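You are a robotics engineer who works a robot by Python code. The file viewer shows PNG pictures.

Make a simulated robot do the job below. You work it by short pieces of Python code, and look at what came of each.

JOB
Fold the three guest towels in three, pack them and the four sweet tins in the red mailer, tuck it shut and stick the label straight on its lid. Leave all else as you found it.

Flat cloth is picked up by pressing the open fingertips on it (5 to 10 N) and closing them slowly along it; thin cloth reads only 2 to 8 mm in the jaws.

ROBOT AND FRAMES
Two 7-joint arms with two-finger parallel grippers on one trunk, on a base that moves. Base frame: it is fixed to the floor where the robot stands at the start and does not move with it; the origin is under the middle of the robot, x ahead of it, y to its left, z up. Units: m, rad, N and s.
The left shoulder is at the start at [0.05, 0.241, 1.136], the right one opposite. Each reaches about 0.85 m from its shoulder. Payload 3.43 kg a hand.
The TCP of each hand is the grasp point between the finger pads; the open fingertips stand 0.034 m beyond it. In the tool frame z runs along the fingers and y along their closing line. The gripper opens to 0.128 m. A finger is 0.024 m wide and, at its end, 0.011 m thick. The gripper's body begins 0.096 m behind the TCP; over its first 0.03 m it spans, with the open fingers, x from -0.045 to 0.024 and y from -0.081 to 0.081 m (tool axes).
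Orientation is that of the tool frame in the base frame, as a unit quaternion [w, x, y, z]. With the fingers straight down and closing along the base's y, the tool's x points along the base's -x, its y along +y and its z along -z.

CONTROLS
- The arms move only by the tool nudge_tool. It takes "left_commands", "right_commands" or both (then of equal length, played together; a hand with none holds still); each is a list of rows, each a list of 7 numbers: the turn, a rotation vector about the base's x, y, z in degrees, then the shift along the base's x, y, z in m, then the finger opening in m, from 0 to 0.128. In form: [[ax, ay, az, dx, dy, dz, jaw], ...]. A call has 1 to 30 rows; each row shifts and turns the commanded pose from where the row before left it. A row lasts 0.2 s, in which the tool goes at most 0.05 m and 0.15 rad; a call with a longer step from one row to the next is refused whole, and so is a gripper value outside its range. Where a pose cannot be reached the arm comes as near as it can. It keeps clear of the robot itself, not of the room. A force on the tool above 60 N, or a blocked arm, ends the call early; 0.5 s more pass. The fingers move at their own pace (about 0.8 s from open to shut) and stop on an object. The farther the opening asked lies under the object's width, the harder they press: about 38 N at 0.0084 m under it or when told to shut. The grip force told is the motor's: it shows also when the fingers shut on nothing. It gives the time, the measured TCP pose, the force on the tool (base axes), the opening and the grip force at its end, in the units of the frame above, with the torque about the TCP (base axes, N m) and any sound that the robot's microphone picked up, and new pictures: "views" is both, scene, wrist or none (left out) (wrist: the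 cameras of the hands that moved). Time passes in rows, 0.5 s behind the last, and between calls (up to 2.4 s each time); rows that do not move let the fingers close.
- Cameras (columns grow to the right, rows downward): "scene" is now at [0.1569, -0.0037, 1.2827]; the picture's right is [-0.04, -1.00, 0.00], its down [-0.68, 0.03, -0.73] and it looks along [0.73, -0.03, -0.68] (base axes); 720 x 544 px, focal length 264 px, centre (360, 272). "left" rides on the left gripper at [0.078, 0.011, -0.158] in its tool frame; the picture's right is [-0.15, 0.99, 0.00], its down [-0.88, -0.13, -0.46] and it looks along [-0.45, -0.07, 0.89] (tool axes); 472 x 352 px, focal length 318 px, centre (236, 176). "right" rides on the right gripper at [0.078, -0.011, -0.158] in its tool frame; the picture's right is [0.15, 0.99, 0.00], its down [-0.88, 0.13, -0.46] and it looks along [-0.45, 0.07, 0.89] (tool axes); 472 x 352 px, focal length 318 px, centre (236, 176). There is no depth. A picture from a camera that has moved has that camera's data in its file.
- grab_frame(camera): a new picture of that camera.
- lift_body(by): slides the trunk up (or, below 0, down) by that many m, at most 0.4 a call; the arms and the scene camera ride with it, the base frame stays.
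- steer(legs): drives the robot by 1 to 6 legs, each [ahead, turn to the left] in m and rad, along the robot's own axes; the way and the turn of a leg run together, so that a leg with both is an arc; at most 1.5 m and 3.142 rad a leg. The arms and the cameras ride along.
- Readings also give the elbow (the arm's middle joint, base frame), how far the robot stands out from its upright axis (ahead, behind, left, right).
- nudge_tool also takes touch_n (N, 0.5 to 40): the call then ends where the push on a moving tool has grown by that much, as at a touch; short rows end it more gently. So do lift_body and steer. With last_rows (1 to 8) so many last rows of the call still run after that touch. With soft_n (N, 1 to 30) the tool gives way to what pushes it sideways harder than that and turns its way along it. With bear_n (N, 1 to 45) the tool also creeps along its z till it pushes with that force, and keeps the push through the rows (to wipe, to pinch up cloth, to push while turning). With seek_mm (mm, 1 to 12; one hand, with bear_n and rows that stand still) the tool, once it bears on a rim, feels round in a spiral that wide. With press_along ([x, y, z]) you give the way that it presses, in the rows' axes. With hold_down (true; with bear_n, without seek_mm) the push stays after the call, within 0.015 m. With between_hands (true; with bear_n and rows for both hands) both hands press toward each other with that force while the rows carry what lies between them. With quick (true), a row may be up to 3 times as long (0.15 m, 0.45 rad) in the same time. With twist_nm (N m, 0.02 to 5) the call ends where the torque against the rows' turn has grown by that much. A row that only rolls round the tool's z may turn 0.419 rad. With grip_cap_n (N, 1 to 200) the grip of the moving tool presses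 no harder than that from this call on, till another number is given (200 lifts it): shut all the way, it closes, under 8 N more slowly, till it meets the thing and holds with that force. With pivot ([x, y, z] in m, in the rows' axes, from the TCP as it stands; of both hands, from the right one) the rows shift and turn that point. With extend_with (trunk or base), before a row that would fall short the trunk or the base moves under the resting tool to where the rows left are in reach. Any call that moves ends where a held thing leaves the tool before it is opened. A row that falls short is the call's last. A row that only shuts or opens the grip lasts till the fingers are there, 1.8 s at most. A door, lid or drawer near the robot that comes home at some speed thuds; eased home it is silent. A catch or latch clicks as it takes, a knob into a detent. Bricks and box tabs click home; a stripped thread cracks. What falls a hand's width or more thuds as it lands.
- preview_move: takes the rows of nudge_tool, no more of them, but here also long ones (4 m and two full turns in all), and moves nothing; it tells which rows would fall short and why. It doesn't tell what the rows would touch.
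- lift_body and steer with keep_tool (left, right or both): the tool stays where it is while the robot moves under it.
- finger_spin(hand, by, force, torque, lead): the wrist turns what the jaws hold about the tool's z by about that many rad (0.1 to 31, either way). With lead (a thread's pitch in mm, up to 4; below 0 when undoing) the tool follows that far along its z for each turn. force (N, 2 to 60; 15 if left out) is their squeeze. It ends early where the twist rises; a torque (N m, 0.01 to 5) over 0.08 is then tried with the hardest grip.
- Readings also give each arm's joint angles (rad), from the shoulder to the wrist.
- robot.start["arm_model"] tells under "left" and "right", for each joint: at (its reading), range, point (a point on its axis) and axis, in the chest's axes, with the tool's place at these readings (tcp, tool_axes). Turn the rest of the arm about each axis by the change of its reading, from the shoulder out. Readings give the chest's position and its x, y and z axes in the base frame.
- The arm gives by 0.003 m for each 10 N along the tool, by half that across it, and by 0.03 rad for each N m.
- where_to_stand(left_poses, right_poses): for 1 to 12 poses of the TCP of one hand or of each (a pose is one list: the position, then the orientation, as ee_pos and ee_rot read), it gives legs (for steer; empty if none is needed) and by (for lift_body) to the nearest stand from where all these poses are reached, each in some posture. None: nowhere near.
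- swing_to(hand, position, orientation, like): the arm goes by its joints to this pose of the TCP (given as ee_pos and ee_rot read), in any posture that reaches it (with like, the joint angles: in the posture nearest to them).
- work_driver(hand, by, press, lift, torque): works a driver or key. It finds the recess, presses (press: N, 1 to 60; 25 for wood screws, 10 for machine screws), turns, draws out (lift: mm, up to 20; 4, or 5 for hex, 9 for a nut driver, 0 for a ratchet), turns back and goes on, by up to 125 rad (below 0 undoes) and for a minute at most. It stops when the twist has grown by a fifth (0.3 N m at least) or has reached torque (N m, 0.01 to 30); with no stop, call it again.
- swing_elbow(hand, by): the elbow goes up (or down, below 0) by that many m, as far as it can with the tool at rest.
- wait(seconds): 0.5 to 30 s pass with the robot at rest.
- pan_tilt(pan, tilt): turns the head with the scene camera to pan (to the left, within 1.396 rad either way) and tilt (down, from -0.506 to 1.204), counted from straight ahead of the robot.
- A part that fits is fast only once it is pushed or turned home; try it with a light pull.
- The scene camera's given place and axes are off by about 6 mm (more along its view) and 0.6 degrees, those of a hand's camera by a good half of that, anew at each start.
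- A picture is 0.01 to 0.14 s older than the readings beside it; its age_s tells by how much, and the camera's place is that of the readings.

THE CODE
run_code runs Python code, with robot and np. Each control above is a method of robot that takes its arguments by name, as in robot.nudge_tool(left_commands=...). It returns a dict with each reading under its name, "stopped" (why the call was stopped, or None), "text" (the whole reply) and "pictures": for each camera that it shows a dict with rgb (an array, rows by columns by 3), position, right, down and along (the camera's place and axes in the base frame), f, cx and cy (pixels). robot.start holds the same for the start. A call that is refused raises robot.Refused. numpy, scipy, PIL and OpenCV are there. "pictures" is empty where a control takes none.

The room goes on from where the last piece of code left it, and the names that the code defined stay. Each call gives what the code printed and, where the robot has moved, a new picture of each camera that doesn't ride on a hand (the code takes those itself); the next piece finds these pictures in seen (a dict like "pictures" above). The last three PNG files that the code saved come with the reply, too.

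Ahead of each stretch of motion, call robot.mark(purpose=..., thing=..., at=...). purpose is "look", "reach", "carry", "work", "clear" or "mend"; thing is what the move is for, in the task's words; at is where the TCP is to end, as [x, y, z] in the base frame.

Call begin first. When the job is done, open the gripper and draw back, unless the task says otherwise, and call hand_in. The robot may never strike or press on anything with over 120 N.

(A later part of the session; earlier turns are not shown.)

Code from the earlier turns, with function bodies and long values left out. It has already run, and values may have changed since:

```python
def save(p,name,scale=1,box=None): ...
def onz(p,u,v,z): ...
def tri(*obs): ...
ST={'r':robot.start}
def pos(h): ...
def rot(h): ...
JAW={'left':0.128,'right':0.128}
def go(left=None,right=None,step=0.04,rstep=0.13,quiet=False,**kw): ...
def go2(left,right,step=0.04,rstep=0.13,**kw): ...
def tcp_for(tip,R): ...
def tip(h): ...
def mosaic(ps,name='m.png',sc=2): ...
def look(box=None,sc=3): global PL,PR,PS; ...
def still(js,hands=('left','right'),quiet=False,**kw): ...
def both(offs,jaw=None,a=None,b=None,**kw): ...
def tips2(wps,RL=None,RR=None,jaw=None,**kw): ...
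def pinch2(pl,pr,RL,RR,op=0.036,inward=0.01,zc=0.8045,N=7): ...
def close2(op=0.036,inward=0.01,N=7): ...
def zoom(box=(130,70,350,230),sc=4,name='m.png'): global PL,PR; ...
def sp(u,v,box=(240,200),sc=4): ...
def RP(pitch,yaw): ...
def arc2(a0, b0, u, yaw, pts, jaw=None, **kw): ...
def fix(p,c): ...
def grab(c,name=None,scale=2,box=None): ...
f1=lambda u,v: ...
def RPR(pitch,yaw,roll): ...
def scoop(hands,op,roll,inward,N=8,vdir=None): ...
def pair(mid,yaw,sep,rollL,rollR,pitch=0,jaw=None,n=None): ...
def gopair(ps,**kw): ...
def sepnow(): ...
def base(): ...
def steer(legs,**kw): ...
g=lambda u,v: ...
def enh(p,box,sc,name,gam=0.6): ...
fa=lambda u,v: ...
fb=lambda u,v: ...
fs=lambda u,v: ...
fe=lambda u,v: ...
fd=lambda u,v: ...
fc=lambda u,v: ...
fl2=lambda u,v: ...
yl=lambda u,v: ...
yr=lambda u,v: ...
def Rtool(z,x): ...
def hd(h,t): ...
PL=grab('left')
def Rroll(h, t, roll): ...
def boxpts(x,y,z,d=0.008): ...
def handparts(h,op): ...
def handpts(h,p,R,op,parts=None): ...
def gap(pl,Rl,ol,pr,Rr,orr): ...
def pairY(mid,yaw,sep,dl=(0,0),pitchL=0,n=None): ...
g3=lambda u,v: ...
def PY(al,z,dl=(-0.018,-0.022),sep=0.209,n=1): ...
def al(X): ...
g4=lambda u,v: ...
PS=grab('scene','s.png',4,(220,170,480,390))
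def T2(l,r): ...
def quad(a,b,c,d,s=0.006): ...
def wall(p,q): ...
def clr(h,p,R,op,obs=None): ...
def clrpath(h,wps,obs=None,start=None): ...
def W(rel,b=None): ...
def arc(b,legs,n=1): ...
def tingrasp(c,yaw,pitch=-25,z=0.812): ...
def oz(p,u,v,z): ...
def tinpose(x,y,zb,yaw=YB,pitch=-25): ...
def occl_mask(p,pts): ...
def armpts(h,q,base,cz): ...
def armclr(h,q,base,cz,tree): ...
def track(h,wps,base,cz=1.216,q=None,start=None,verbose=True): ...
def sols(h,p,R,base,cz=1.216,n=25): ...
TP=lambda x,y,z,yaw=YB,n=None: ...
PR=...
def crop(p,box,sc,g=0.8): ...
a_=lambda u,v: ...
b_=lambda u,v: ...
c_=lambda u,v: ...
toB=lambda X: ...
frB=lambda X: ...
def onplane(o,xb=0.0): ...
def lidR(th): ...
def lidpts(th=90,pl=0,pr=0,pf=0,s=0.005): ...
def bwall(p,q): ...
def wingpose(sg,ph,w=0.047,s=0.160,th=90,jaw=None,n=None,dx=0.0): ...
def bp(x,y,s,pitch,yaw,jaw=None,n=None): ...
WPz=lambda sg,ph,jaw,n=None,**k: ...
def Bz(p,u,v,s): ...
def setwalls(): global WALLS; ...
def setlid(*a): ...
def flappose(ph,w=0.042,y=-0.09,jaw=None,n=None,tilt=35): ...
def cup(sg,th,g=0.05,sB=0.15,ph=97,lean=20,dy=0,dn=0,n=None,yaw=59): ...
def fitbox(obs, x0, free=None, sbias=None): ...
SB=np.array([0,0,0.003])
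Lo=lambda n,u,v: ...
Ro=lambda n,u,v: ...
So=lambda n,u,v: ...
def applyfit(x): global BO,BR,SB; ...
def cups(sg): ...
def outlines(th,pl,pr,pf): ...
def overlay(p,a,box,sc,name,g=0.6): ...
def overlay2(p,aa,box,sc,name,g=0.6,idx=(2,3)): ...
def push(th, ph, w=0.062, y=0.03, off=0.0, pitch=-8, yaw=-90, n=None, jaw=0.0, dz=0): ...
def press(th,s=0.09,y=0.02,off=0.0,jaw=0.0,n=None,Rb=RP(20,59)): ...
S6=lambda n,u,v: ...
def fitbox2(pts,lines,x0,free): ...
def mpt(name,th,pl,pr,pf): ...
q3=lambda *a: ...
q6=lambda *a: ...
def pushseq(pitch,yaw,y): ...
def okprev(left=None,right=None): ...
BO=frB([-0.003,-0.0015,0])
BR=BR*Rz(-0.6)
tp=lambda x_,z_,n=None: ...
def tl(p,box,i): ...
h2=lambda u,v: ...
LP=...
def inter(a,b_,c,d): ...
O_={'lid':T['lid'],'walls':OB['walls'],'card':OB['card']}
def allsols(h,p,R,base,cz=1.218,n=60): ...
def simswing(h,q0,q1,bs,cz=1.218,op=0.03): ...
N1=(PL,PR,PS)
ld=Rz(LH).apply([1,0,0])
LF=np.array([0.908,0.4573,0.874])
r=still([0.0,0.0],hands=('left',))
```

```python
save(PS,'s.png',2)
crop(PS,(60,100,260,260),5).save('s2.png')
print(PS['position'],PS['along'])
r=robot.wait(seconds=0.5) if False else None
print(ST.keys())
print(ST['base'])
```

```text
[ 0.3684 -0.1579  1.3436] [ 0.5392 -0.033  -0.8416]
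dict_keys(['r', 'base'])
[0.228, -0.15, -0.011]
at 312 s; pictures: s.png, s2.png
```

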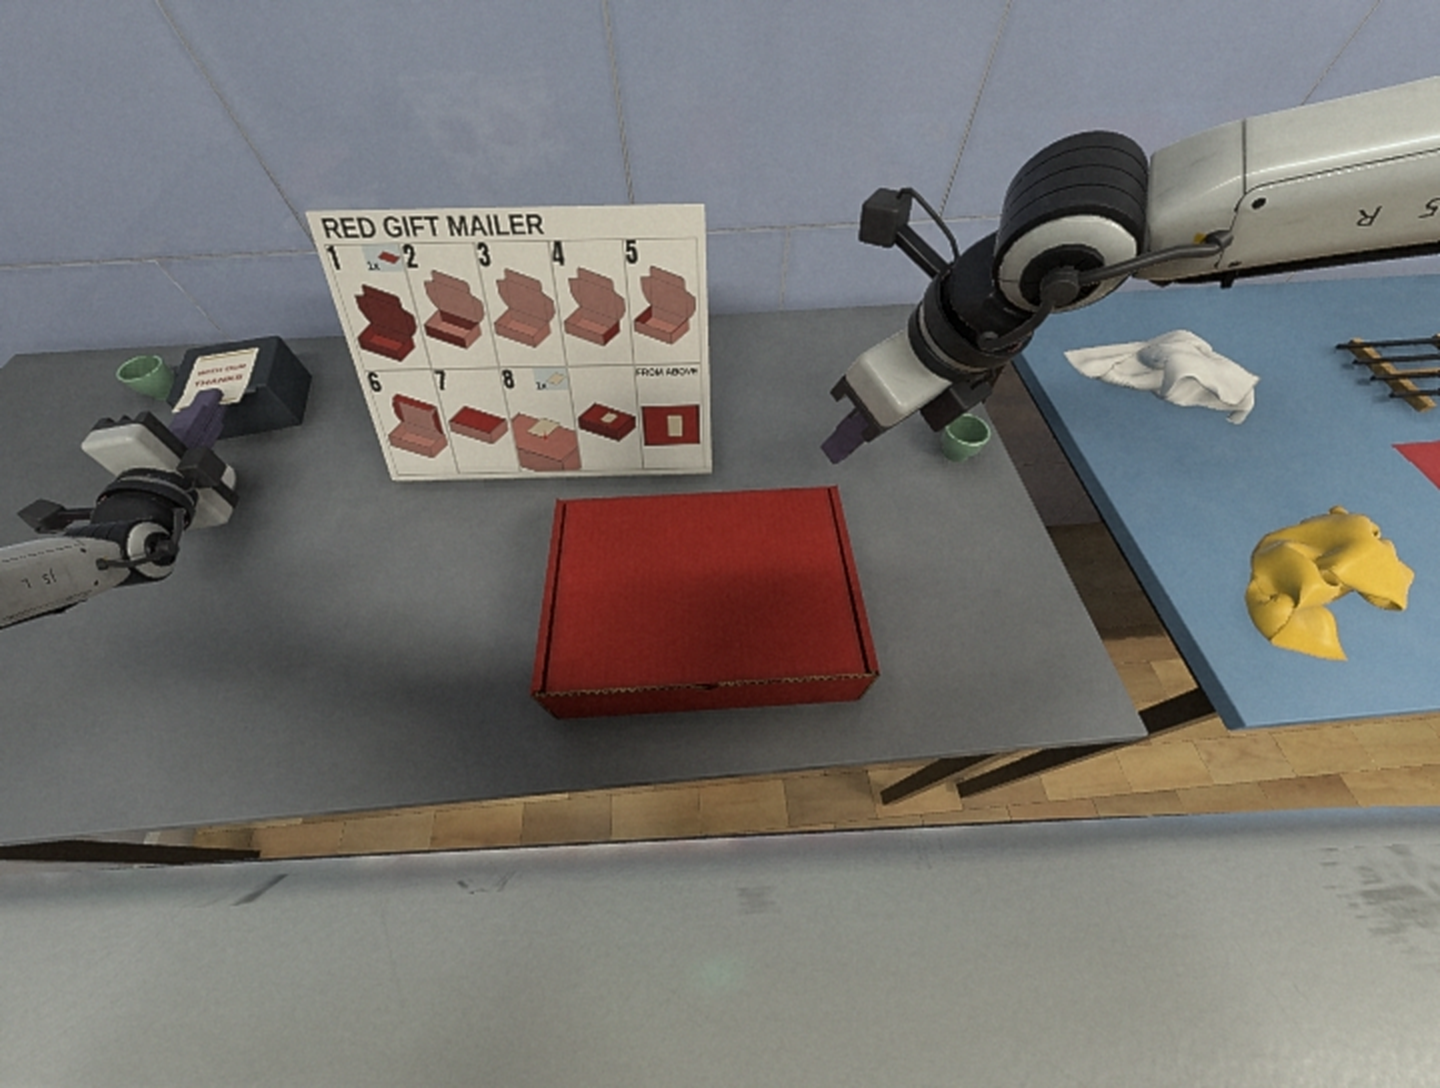

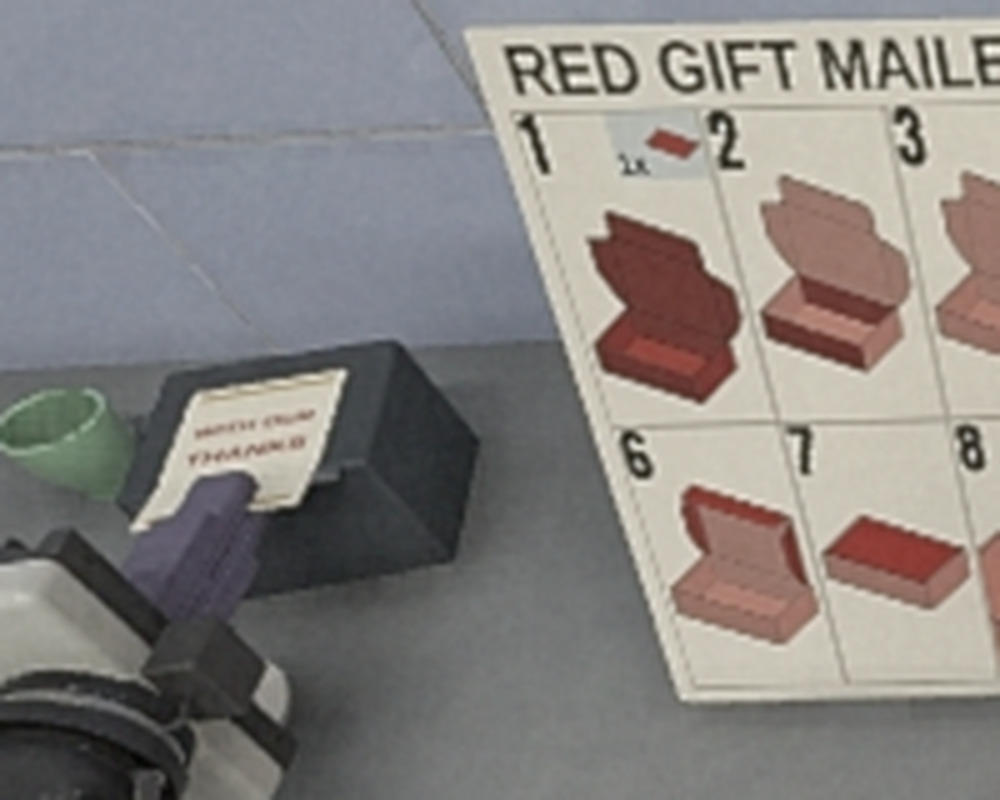

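```python
t0=tip('left'); print(t0, JAW)
R1=Rroll(12,66,90)
t1=t0+0.025*ld+np.array([0,0,0.072])
p1=tcp_for(t1,R1)
W=[(p1,R1,0.0,8)]
assert okprev(left=W)
robot.mark(purpose="carry",thing="label",at=[float(x) for x in p1])
r=go(left=W,touch_n=14)
print(r['text'][:300])
look((60,60,260,260),5)
```

```text
[0.9258 0.4605 0.8797] {'left': 0.0, 'right': 0.0}
every row is in reach
t 316.4 stopped: None
  left {'ee_pos': [0.9204, 0.4596, 0.9609], 'ee_rot': [0.341, 0.53, 0.655, 0.417], 'wrist_force': [-1.2, -0.1, -1.5], 'opening': 0.0002, 'finger_force': 38.1, 'elbow': [0.452, 0.346, 1.197]}
  | left joints allow a turn about the tool's z of: [4.887, -6.283]
  | stops so far: 1
t: 316.4
left_ee_pos: [0.9204, 0.4596, 0.9609]
left_ee_rot: [0.341, 0.53, 0.655, 0.417]
left_wrist_force: [-1.2, -0.1, -1.5]
left_torque: [0.2, -0.11, -0.48]
left_opening: 0.0002
left_finger_force: 38.1
left_joint angles: [1.513, 1.04, -2.136, 0.923, -1.03, -0.065, 1.417]
left_elbow: [0.452, 0.346,
at 316 s; pictures: scene, l.png, r.png, s.png
```

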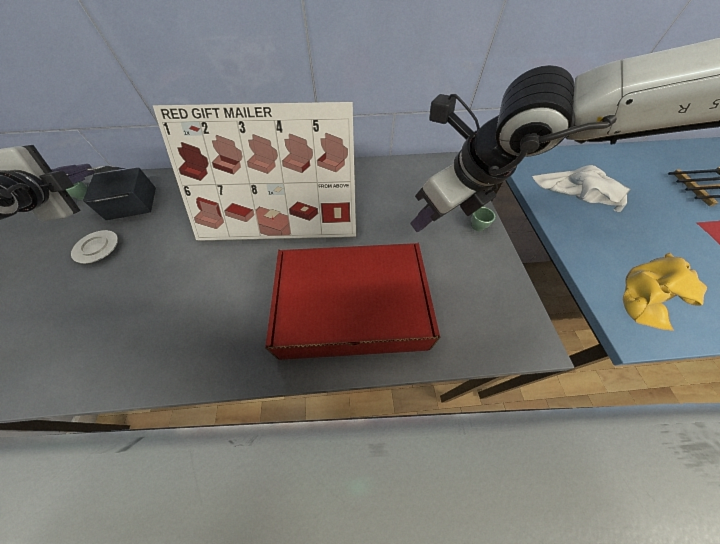

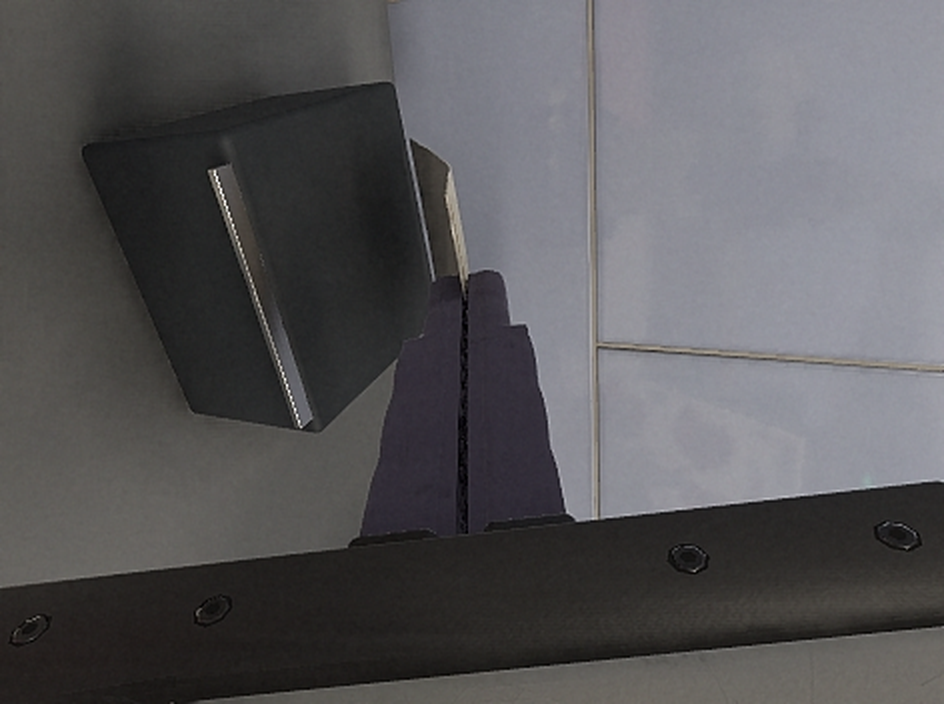

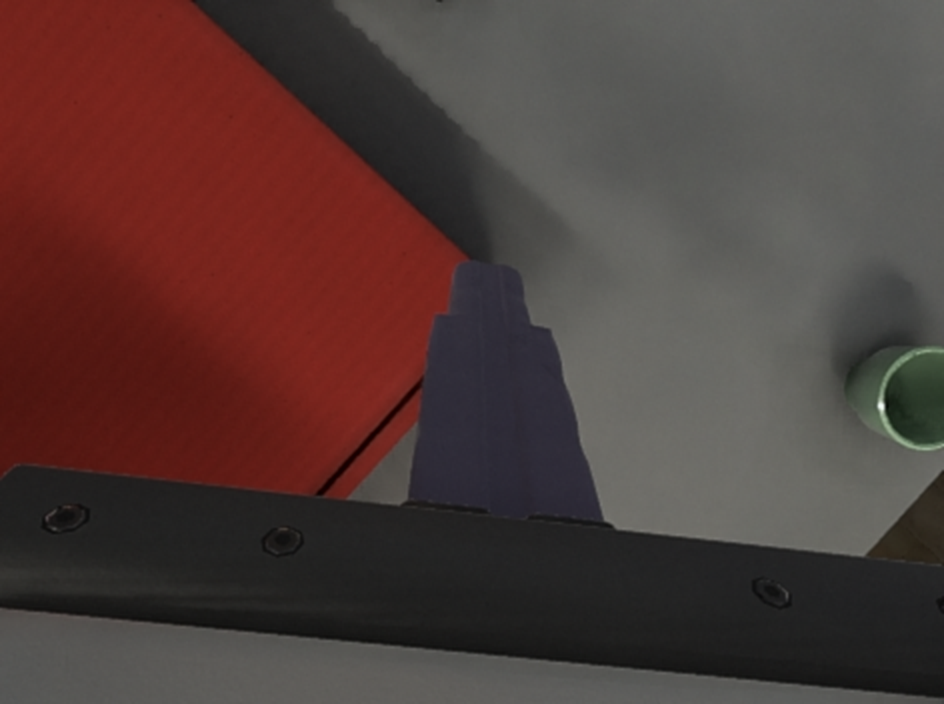

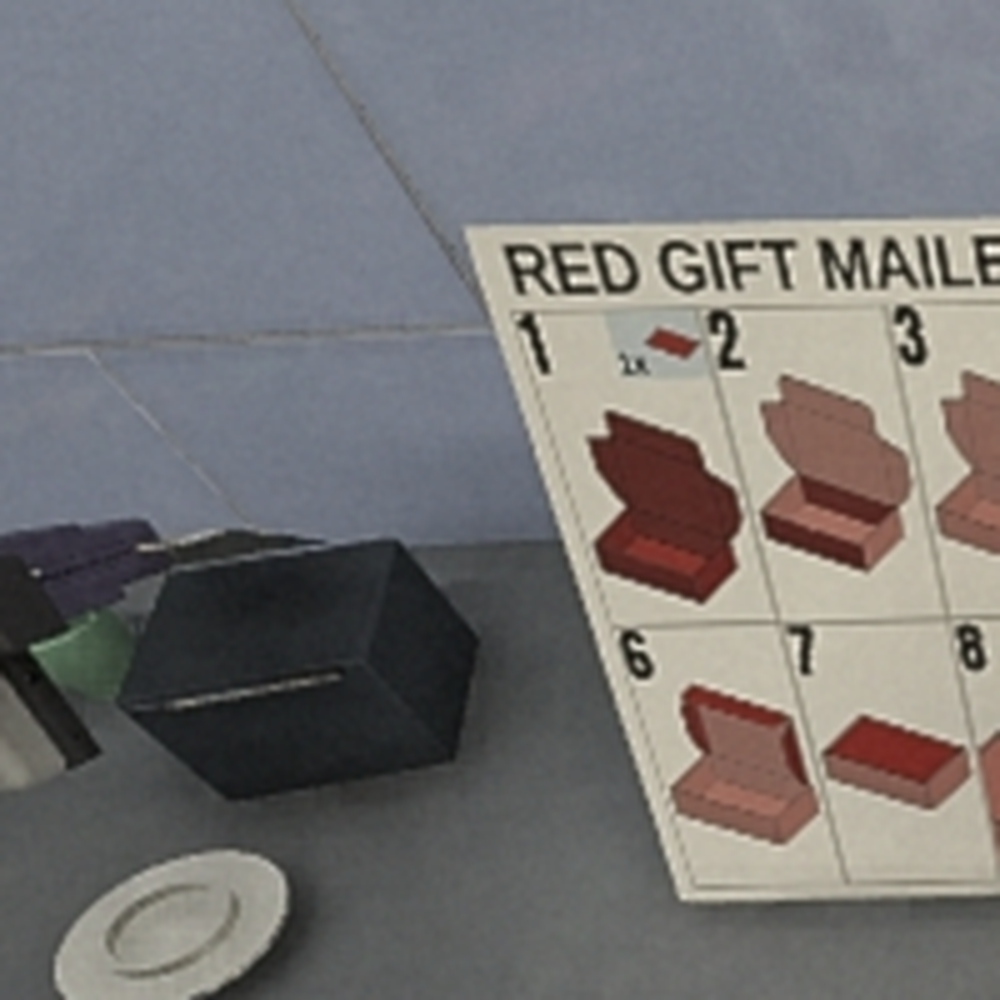

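```python
LP1,SP1=PL,PS
crop(PL,(180,55,270,165),9,0.6).save('a.png')
crop(PS,(50,145,140,200),12,0.6).save('b.png')
print(ST['r'].keys())
print(ST['r']['text'])
print(O_)
```

```text
dict_keys(['stopped', 'text', 't', 'left_ee_pos', 'left_ee_rot', 'left_wrist_force', 'left_torque', 'left_opening', 'left_finger_force', 'left_joint angles', 'left_elbow', 'right_ee_pos', 'right_ee_rot', 'right_wrist_force', 'right_torque', 'right_opening', 'right_finger_force', 'right_joint angles', 'right_elbow', "left joints allow a turn about the tool's z of", 'trunk travel left (down, up)', 'robot x, y, heading', 'stands out', 'chest position', 'chest axes', 'head pan, tilt', 'stops so far', 'pictures'])
t: 316.4
left_ee_pos: [0.9204, 0.4596, 0.9609]
left_ee_rot: [0.341, 0.53, 0.655, 0.417]
left_wrist_force: [-1.2, -0.1, -1.5]
left_torque: [0.2, -0.11, -0.48]
left_opening: 0.0002
left_finger_force: 38.1
left_joint angles: [1.513, 1.04, -2.136, 0.923, -1.03, -0.065, 1.417]
left_elbow: [0.452, 0.346, 1.197]
right_ee_pos: [0.7068, -0.2973, 0.9866]
right_ee_rot: [-0.058, 0.936, 0.295, 0.183]
right_wrist_force: [-1.1, -0.2, -0.4]
right_torque: [0.1, -0.19, 0.05]
right_opening: 0.0
right_finger_force: 29.0
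right_joint angles: [2.046, 0.724, -2.19, 2.0, -1.595, 0.845, 0.632]
right_elbow: [0.493, -0.589, 1.318]
left joints allow a turn about the tool's z of: [4.887, -6.283]
trunk travel left (down, up): [-0.388, 0.013]
robot x, y, heading: [0.2285, -0.15, -0.011]
stands out: [0.72, 0.28, 0.68, 0.5]
chest position: [0.2265, -0.1519, 1.2172]
chest axes: [[0.9999, -0.0108, 0.0], [0.0108, 0.9999, 0.0], [0.0, 0.0, 1.0]]
head pan, tilt: [-0.051, 1.0]
stops so far: 1
{'lid': <scipy.spatial._ckdtree.cKDTree object at 0x7efe7f99a030>, 'walls': <scipy.spatial._ckdtree.cKDTree object at 0x7efe7f99a1f0>, 'card': <scipy.spatial._ckdtree.cKDTree object at 0x7efe8968b990>}
at 316 s; pictures: a.png, b.png
```

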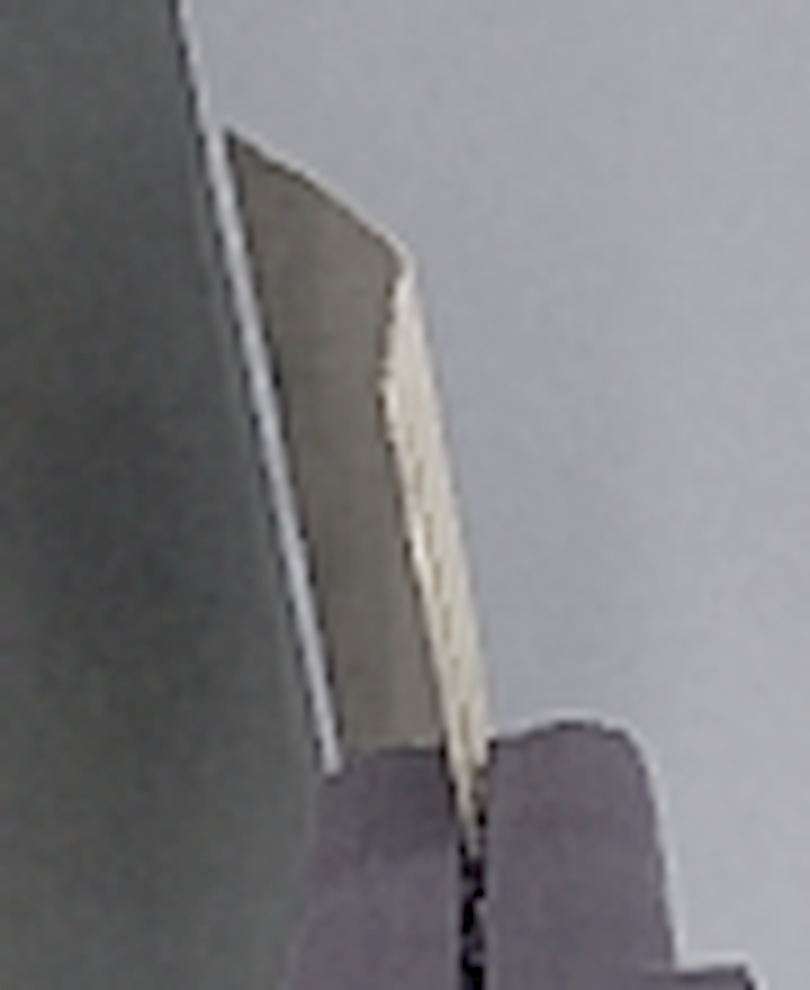

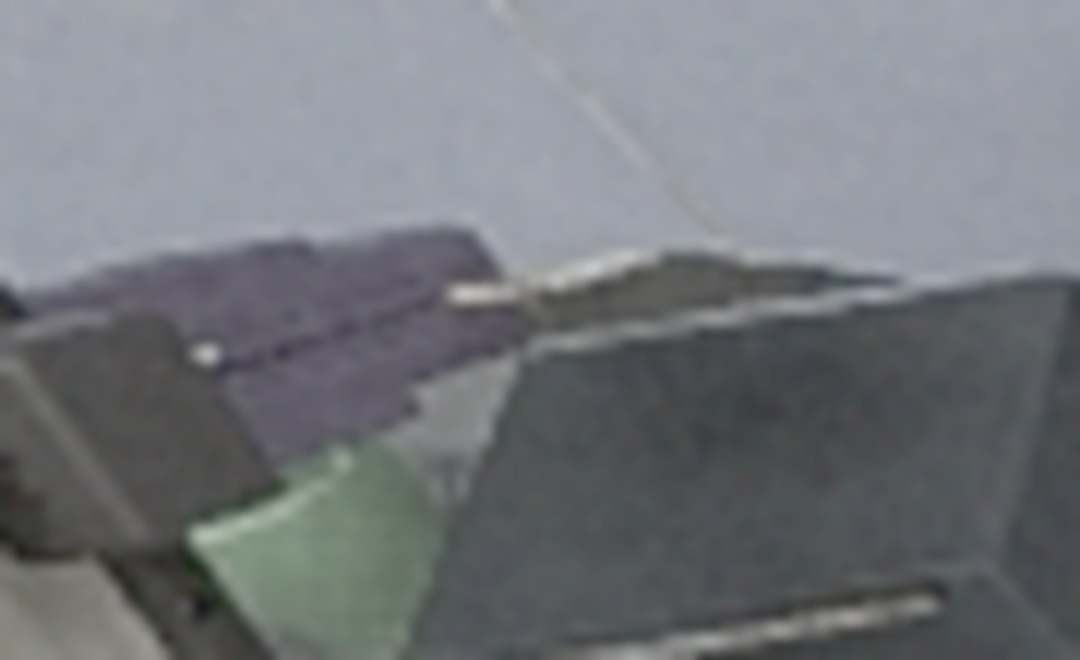

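```python
LP=LP1
# label far-edge corner (right side) and bend from left cam, assuming the label's side edge lies at tool x=-0.038 / +0.038
Rm=rot('left'); p0=pos('left')
def ray(p,u,v):
    d=np.array(p['along'])+np.array(p['right'])*(u-p['cx'])/p['f']+np.array(p['down'])*(v-p['cy'])/p['f']; return np.array(p['position']),d/np.linalg.norm(d)
def ontool(p,u,v,x,p0,Rm):
    o,d=ray(p,u,v); o=Rm.inv().apply(o-p0); d=Rm.inv().apply(d); s=(x-o[0])/d[0]; return o+s*d
for nm,(a,b),x in [('far corner',(226,130),0.038),('bend',(410,262),0.038),('near',(383,395),0.038)]:
    print(nm,ontool(LP,180+a/9,55+b/9,x,p0,Rm).round(4))
for D in (0.17,0.2,0.24):
  for t in (75,68):
    Rp=Rroll(0,t,90); tp=np.array([0.5844+D,-0.18,0.90]); pp=tcp_for(tp,Rp)
    print(D,t,end=' ')
    okprev(left=[(pp+[0.01,0.0,0.06],Rp,0.0),(pp,Rp,0.0),(pp+[-0.05,0,0.012],Rp,0.02)])
    s=allsols('left',pp,Rp,ST['base'],n=20); s=[x for x in s if x[1][5]<0]
    s=sorted(s,key=lambda t:-t[0])[:2]
    for x in s: print('   ',x, (armpts('left',x[1],ST['base'],1.218)[5]-[0.228,-0.15,0]).round(2))
```

```text
far corner [ 0.038  -0.021   0.1296]
bend [ 0.038  -0.0006  0.0496]
near [ 0.038  -0.001   0.0104]
0.17 75 every row is in reach
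    (0.55, array([ 0.52,  0.15, -1.37,  1.74, -0.75, -1.46, -0.15]), array([0.44, 0.12, 0.95])) [ 0.27 -0.03  0.97]
    (0.26, array([ 1.12,  0.08, -1.99,  1.74, -0.2 , -1.75,  0.4 ]), array([0.56, 0.09, 1.08])) [ 0.26 -0.03  0.97]
0.17 68 every row is in reach
    (0.49, array([ 0.57,  0.14, -1.34,  1.79, -0.57, -1.52, -0.23]), array([0.45, 0.11, 0.96])) [ 0.28 -0.03  1.  ]
    (0.48, array([ 0.38,  0.08, -1.15,  1.79, -0.71, -1.39, -0.4 ]), array([0.4 , 0.09, 0.93])) [ 0.28 -0.03  1.  ]
0.2 75 every row is in reach
    (0.47, array([ 0.8 ,  0.16, -1.59,  1.67, -0.51, -1.53,  0.05]), array([0.5 , 0.12, 1.  ])) [ 0.29 -0.03  0.97]
    (0.38, array([ 1.03,  0.13, -1.84,  1.66, -0.3 , -1.63,  0.27]), array([0.54, 0.11, 1.05])) [ 0.3  -0.03  0.97]
0.2 68 every row is in reach
    (0.49, array([ 0.49,  0.09, -1.17,  1.71, -0.62, -1.38, -0.34]), array([0.43, 0.1 , 0.95])) [ 0.31 -0.03  1.  ]
    (0.4, array([ 1.35,  0.04, -2.08,  1.72,  0.13, -1.61,  0.52]), array([0.58, 0.08, 1.14])) [ 0.3  -0.03  1.  ]
0.24 75 every row is in reach
    (0.54, array([ 0.93,  0.14, -1.65,  1.55, -0.39, -1.46,  0.14]), array([0.53, 0.11, 1.03])) [ 0.34 -0.03  0.97]
    (0.54, array([ 0.79,  0.14, -1.49,  1.55, -0.52, -1.4 ,  0.01]), array([0.5 , 0.11, 1.  ])) [ 0.34 -0.03  0.97]
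0.24 68 every row is in reach
    (0.55, array([ 0.87,  0.15, -1.49,  1.6 , -0.31, -1.44, -0.03]), array([0.52, 0.11, 1.02])) [ 0.35 -0.03  1.  ]
    (0.53, array([ 1.05,  0.15, -1.69,  1.6 , -0.16, -1.48,  0.14]), array([0.55, 0.11, 1.06])) [ 0.35 -0.03  1.  ]
at 316 s; pictures: scene
```

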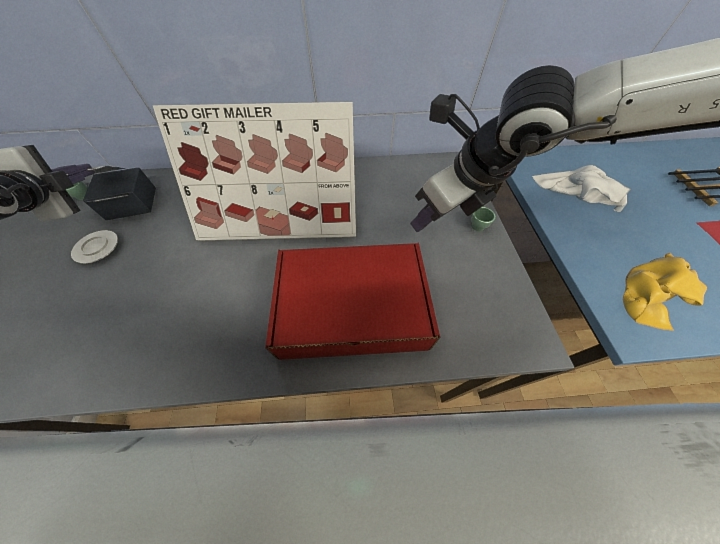

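```python
robot.mark(purpose="carry",thing="label",at=[0.73,0.46,0.961])
r=steer([[-0.19,0.0]],keep_tool='right')
print(r['left_joint angles'],r['right_joint angles'],r['chest position'])
PS=grab('scene'); save(PS,'s.png',2)
```

```text
t 321.1 stopped: None
  left {'ee_pos': [0.7317, 0.4604, 0.9613], 'ee_rot': [0.341, 0.531, 0.654, 0.417], 'wrist_force': [-0.3, 0.6, 1.2], 'opening': 0.0002, 'finger_force': 38.1, 'elbow': [0.263, 0.348, 1.197]}
  right {'ee_pos': [0.7065, -0.2988, 0.9868], 'ee_rot': [-0.058, 0.937, 0.294, 0.183], 'wrist_force': [0.1, -0.1, -1.2], 'opening': 0.0, 'finger_force': 29.1, 'elbow': [0.374, -0.491, 1.26]}
  | stops so far: 1
[0.0347, -0.1499, -0.01]
[1.517, 1.042, -2.138, 0.925, -1.03, -0.065, 1.415] [1.747, 0.374, -1.988, 1.018, -1.218, 0.981, -0.054] [0.0365, -0.1496, 1.2168]
at 321 s; pictures: scene, s.png
```

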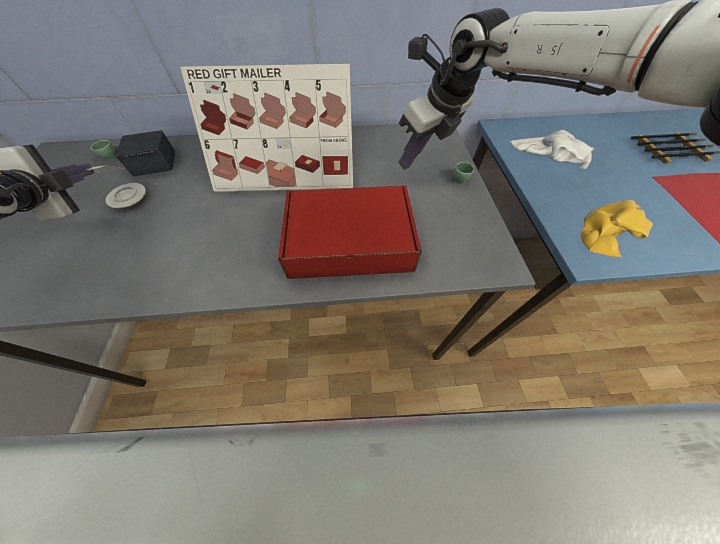

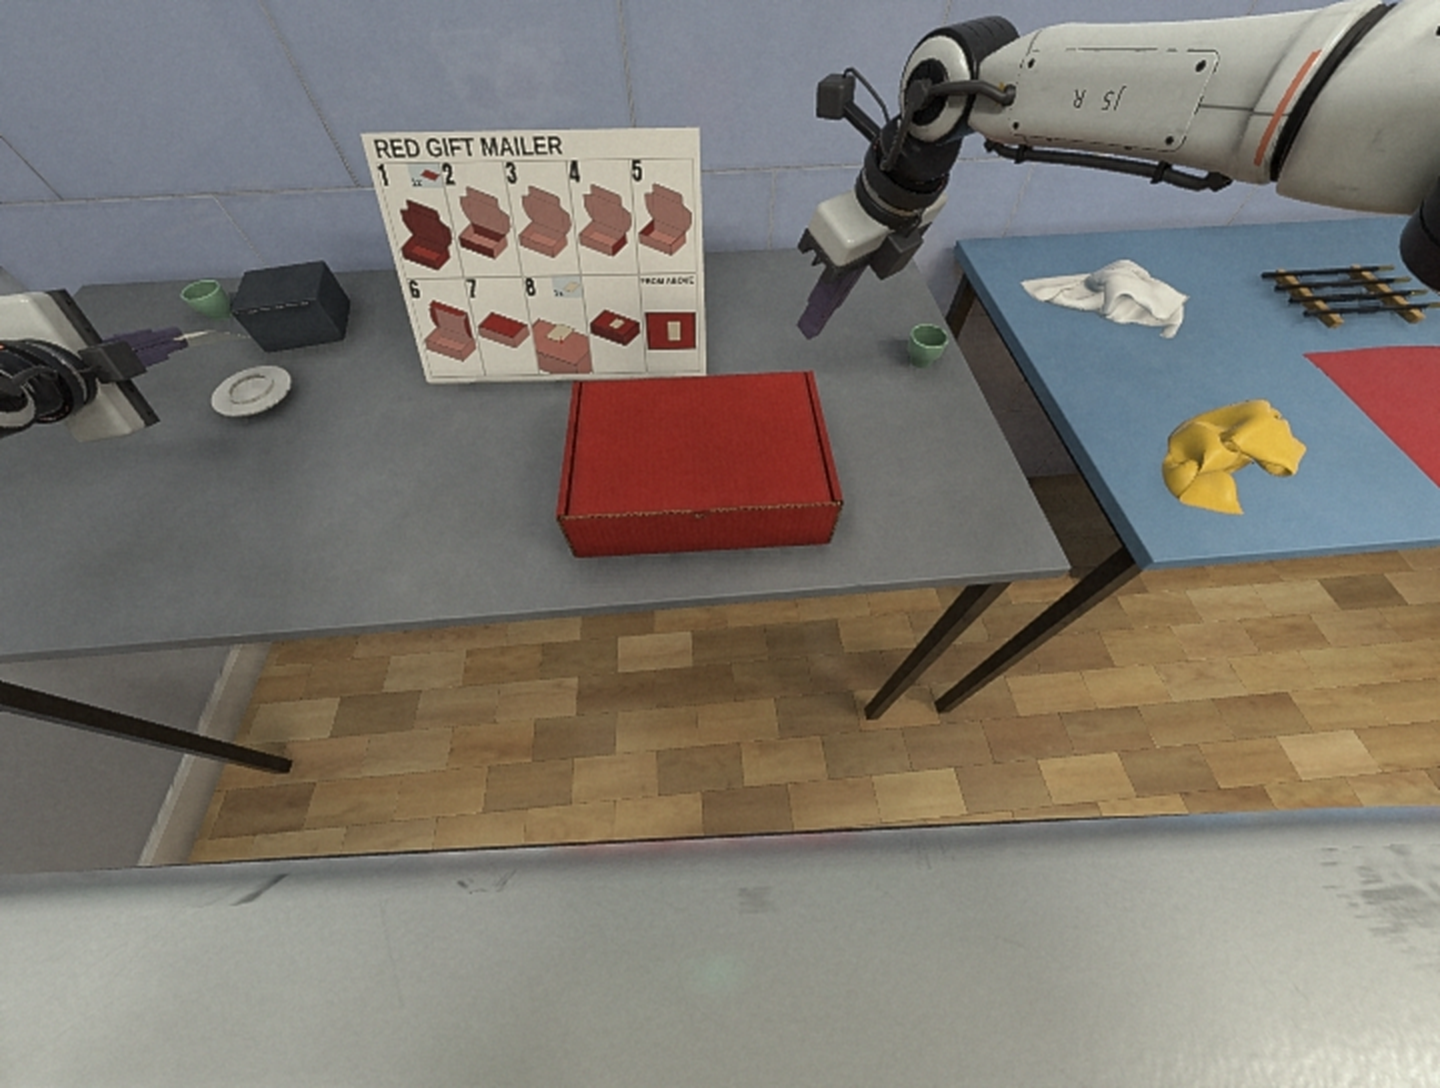

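```python
SQ=PS
for nm,(u,v) in dict(FL=(557,518),FR=(843,502),BL=(572,382),BR_=(814,372)).items():
    print(nm,toB(oz(PS,u,v,0.885)).round(4))
crop(PS,(265,175,435,285),6,0.7).save('a.png')
Rp=Rroll(0,72,90)
tipH=np.array([0.597,-0.1796,0.952]); pH=tcp_for(tipH,Rp)
WL=[(np.array([0.64,0.16,0.985]),Rroll(6,69,90),0.0),(np.array([0.578,-0.10,0.985]),Rroll(1,71,90),0.0),(pH,Rp,0.0)]
print(pH,clrpath('left',WL,O_))
for yaw,pit in ((35,-22),(55,-22),(70,-22),(85,-22)):
    RR=RP(pit,yaw); tr=np.array([0.668,-0.235,0.965]); pr=tcp_for(tr,RR)
    tp=np.array([0.662,-0.18,0.886]); pp=tcp_for(tp,RR)
    print(yaw,gap(pH,Rp,0,pr,RR,0),gap(tcp_for([0.585,-0.18,0.9],Rp),Rp,0,pp,RR,0),end=' ')
    okprev(right=[(pr,RR,0.0),(pp,RR,0.0)])
okprev(left=WL)
```

```text
FL [-0.212   0.1547  0.    ]
FR [-0.2107 -0.1535  0.    ]
BL [0.003  0.1572 0.    ]
BR_ [ 0.002  -0.1562  0.    ]
[ 0.5647 -0.1796  0.9625] {'lid': (0.057, 'f-'), 'walls': (0.068, 'f-'), 'card': (0.19, 'f-')}
35 0.062203664420136404 0.04136226369123404 every row is in reach
55 0.06930868682021511 0.043012476943252144 every row is in reach
70 0.06804842480557499 0.046853218469110995 every row is in reach
85 0.06596928740311375 0.05260535274266718 every row is in reach
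every row is in reach
at 321 s; pictures: scene, a.png
```

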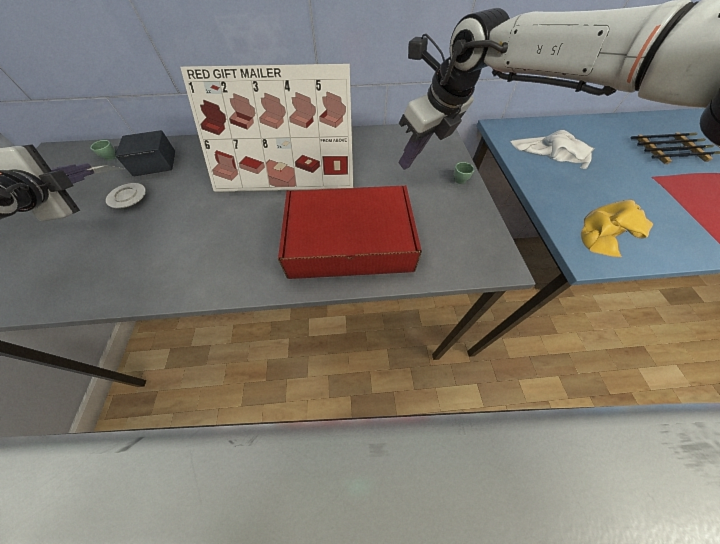

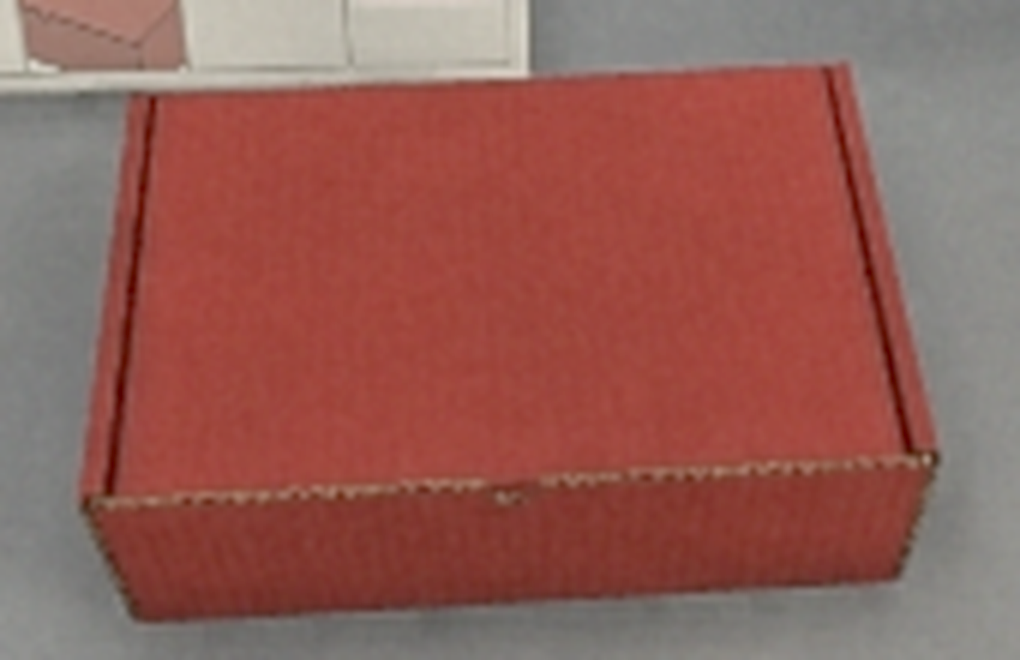

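```python
RR=RP(-22,82); tr=np.array([0.660,-0.240,0.962]); pr=tcp_for(tr,RR)
WR=[(pr,RR,0.0)]
assert okprev(WL,WR)
robot.mark(purpose="carry",thing="label",at=[float(x) for x in pH])
r=go2(WL,WR,step=0.035)
print(r['left_joint angles'],r['right_joint angles'])
look((265,150,435,285),6)
```

```text
Traceback (most recent call last):
  File "code184", line 3, in <module>
    assert okprev(WL,WR)
           ~~~~~~^^^^^^^
  File "code161", line 5, in okprev
    if left and right: left,right=sync(left,right)
                                  ~~~~^^^^^^^^^^^^
  File "code15", line 3, in sync
    assert len(left)==len(right)
           ^^^^^^^^^^^^^^^^^^^^^
AssertionError
at 321 s; pictures: none, as the robot has not moved
```

```python
p0=pos('right')
WR=[(p0+(pr-p0)*0.45,RP(-22,56),0.0),(p0+(pr-p0)*0.85,RP(-22,75),0.0),(pr,RR,0.0)]
assert okprev(WL,WR)
robot.mark(purpose="carry",thing="label",at=[float(x) for x in pH])
r=go2(WL,WR,step=0.035)
print(r['left_joint angles'],r['right_joint angles'])
look((265,150,435,285),6)
```

```text
every row is in reach
t 325.6 stopped: None
  left {'ee_pos': [0.5649, -0.1799, 0.9626], 'ee_rot': [0.414, 0.571, 0.574, 0.416], 'wrist_force': [-0.2, 1.9, 0.0], 'opening': 0.0002, 'finger_force': 38.1, 'elbow': [0.39, 0.098, 1.136]}
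  right {'ee_pos': [0.6581, -0.2527, 0.9924], 'ee_rot': [-0.124, 0.742, 0.643, 0.144], 'wrist_force': [-1.4, -2.1, 0.0], 'opening': 0.0, 'finger_force': 29.1, 'elbow': [0.38, -0.48, 1.238]}
  | left joints allow a turn about the tool's z of: [2.269, -3.491]
  | right joints allow a turn about the tool's z of: [4.189, -2.094]
  | stops so far: 1
[1.333, 0.096, -1.944, 1.796, 0.045, -1.695, 0.382] [1.658, 0.339, -1.789, 0.922, -1.082, 1.232, -0.946]
at 326 s; pictures: scene, l.png, r.png, s.png
```

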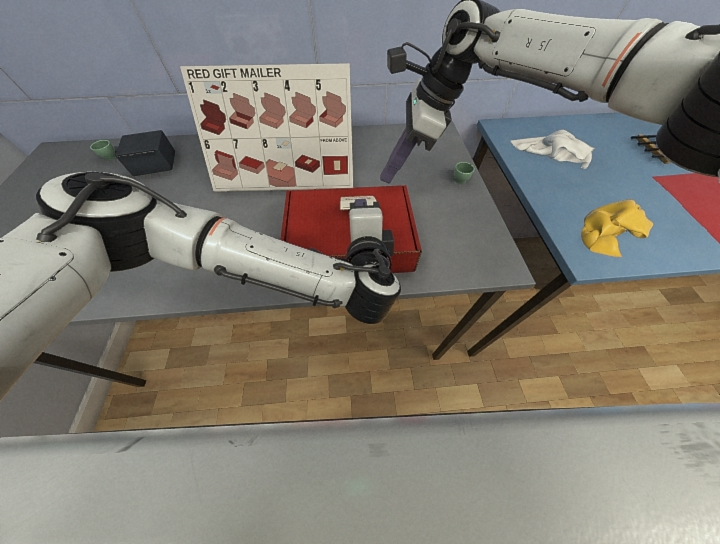

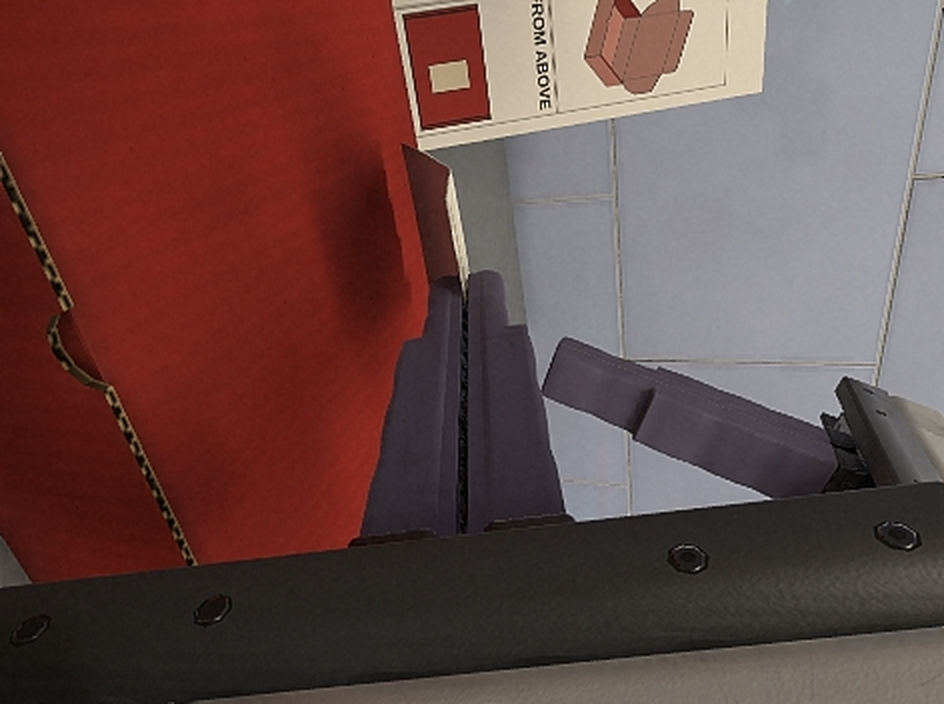

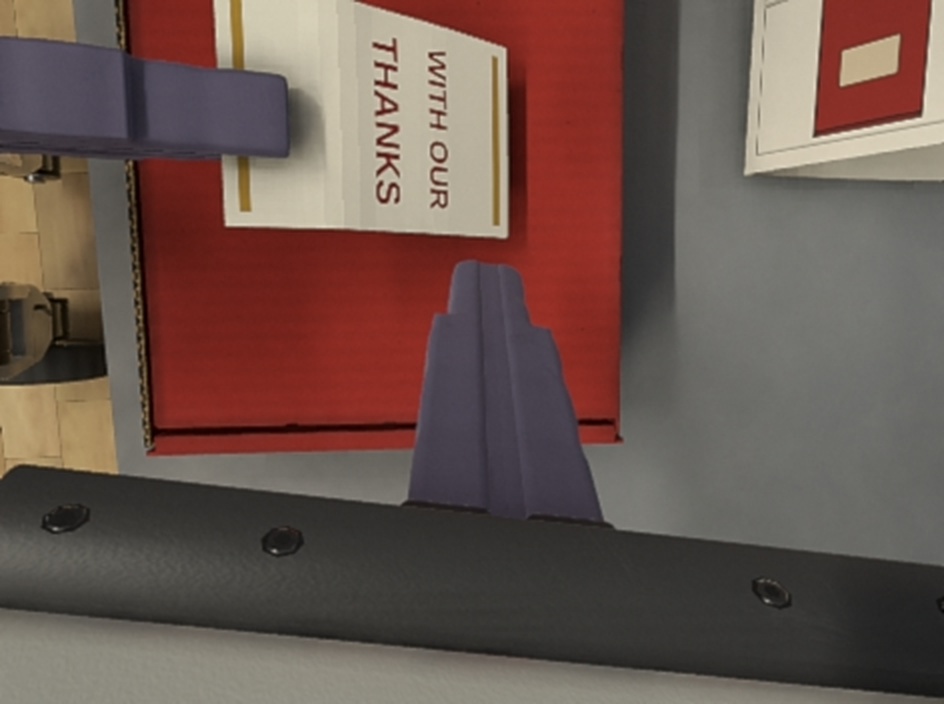

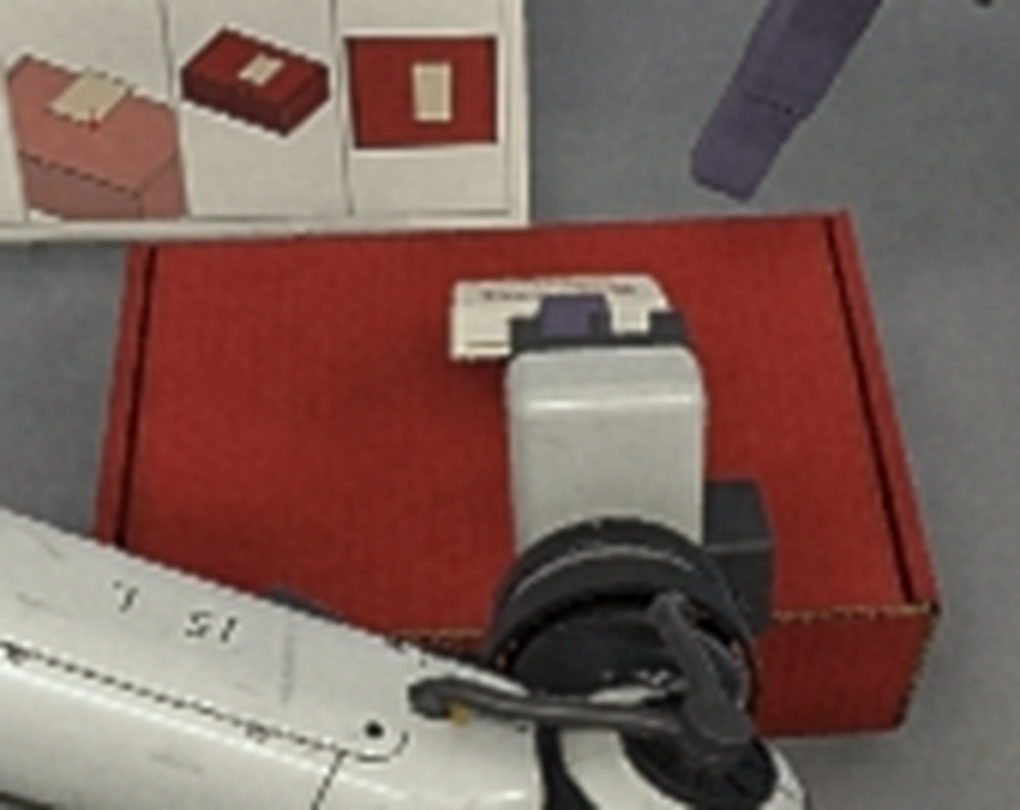

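```python
H1=(PL,PR,PS)
crop(PR,(95,0,275,135),6,0.9).save('a.png')
crop(PL,(180,55,270,165),9,0.6).save('b.png')
from scipy.ndimage import map_coordinates
def edge(p,a,b,w=4,n=25,ch=None,sgn=0):
    # a,b in 1x px (continuous coords, pixel centre = +0.5); returns refined edge points
    im=p['rgb'].astype(float); im=im[...,1] if ch is None else ch(im)
    a=np.array(a,float);b=np.array(b,float); d=(b-a)/np.linalg.norm(b-a); nn=np.array([-d[1],d[0]]); out=[]
    s=np.arange(-w,w+.01,0.1)
    for t in np.linspace(0.06,0.94,n):
        c=a+t*(b-a); v=0
        for k in (-1,0,1):
            q=c+k*d+s[:,None]*nn; v=v+map_coordinates(im,[q[:,1]-.5,q[:,0]-.5],order=1,mode='nearest')
        g=np.gradient(v); g=np.abs(g) if sgn==0 else np.maximum(sgn*g,0)
        m=g>0.5*g.max(); out.append(c+nn*(s[m]*g[m]).sum()/g[m].sum())
    return np.array(out)
def line3(p,E,z):
    X=np.array([onz(p,u,v,z) for u,v in E]); c=X.mean(0); _,_,V=np.linalg.svd(X[:,:2]-c[:2]); d=V[0]
    ang=np.degrees(np.arctan2(d[1],d[0]))%180; res=np.std((X[:,:2]-c[:2])@V[1])
    return toB(c).round(4),round(ang,2),round(res*1000,2)
red=lambda im: im[...,0]-im[...,1]
print('hinge',line3(PR,edge(PR,(312,2),(309.7,205),ch=red),0.8865))
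print('right',line3(PR,edge(PR,(78,226.5),(200,224),ch=red),0.885))
print('right slot',line3(PR,edge(PR,(84,215.5),(200,211.5),w=2.5,ch=lambda im:im[...,0],sgn=-1),0.885))
Xf=tri((PR,254,23.5),(PL,200.5,72)); print(Xf)
```

```text
hinge (array([-0.0027, -0.0465,  0.0015]), np.float64(90.32), np.float64(0.17))
right (array([-0.1568, -0.1538,  0.    ]), np.float64(0.41), np.float64(0.14))
right slot (array([-0.1538, -0.1417,  0.    ]), np.float64(0.27), np.float64(0.22))
(array([ 0.6736, -0.1415,  0.9013]), [0.0002, 0.0002])
at 326 s; pictures: a.png, b.png
```

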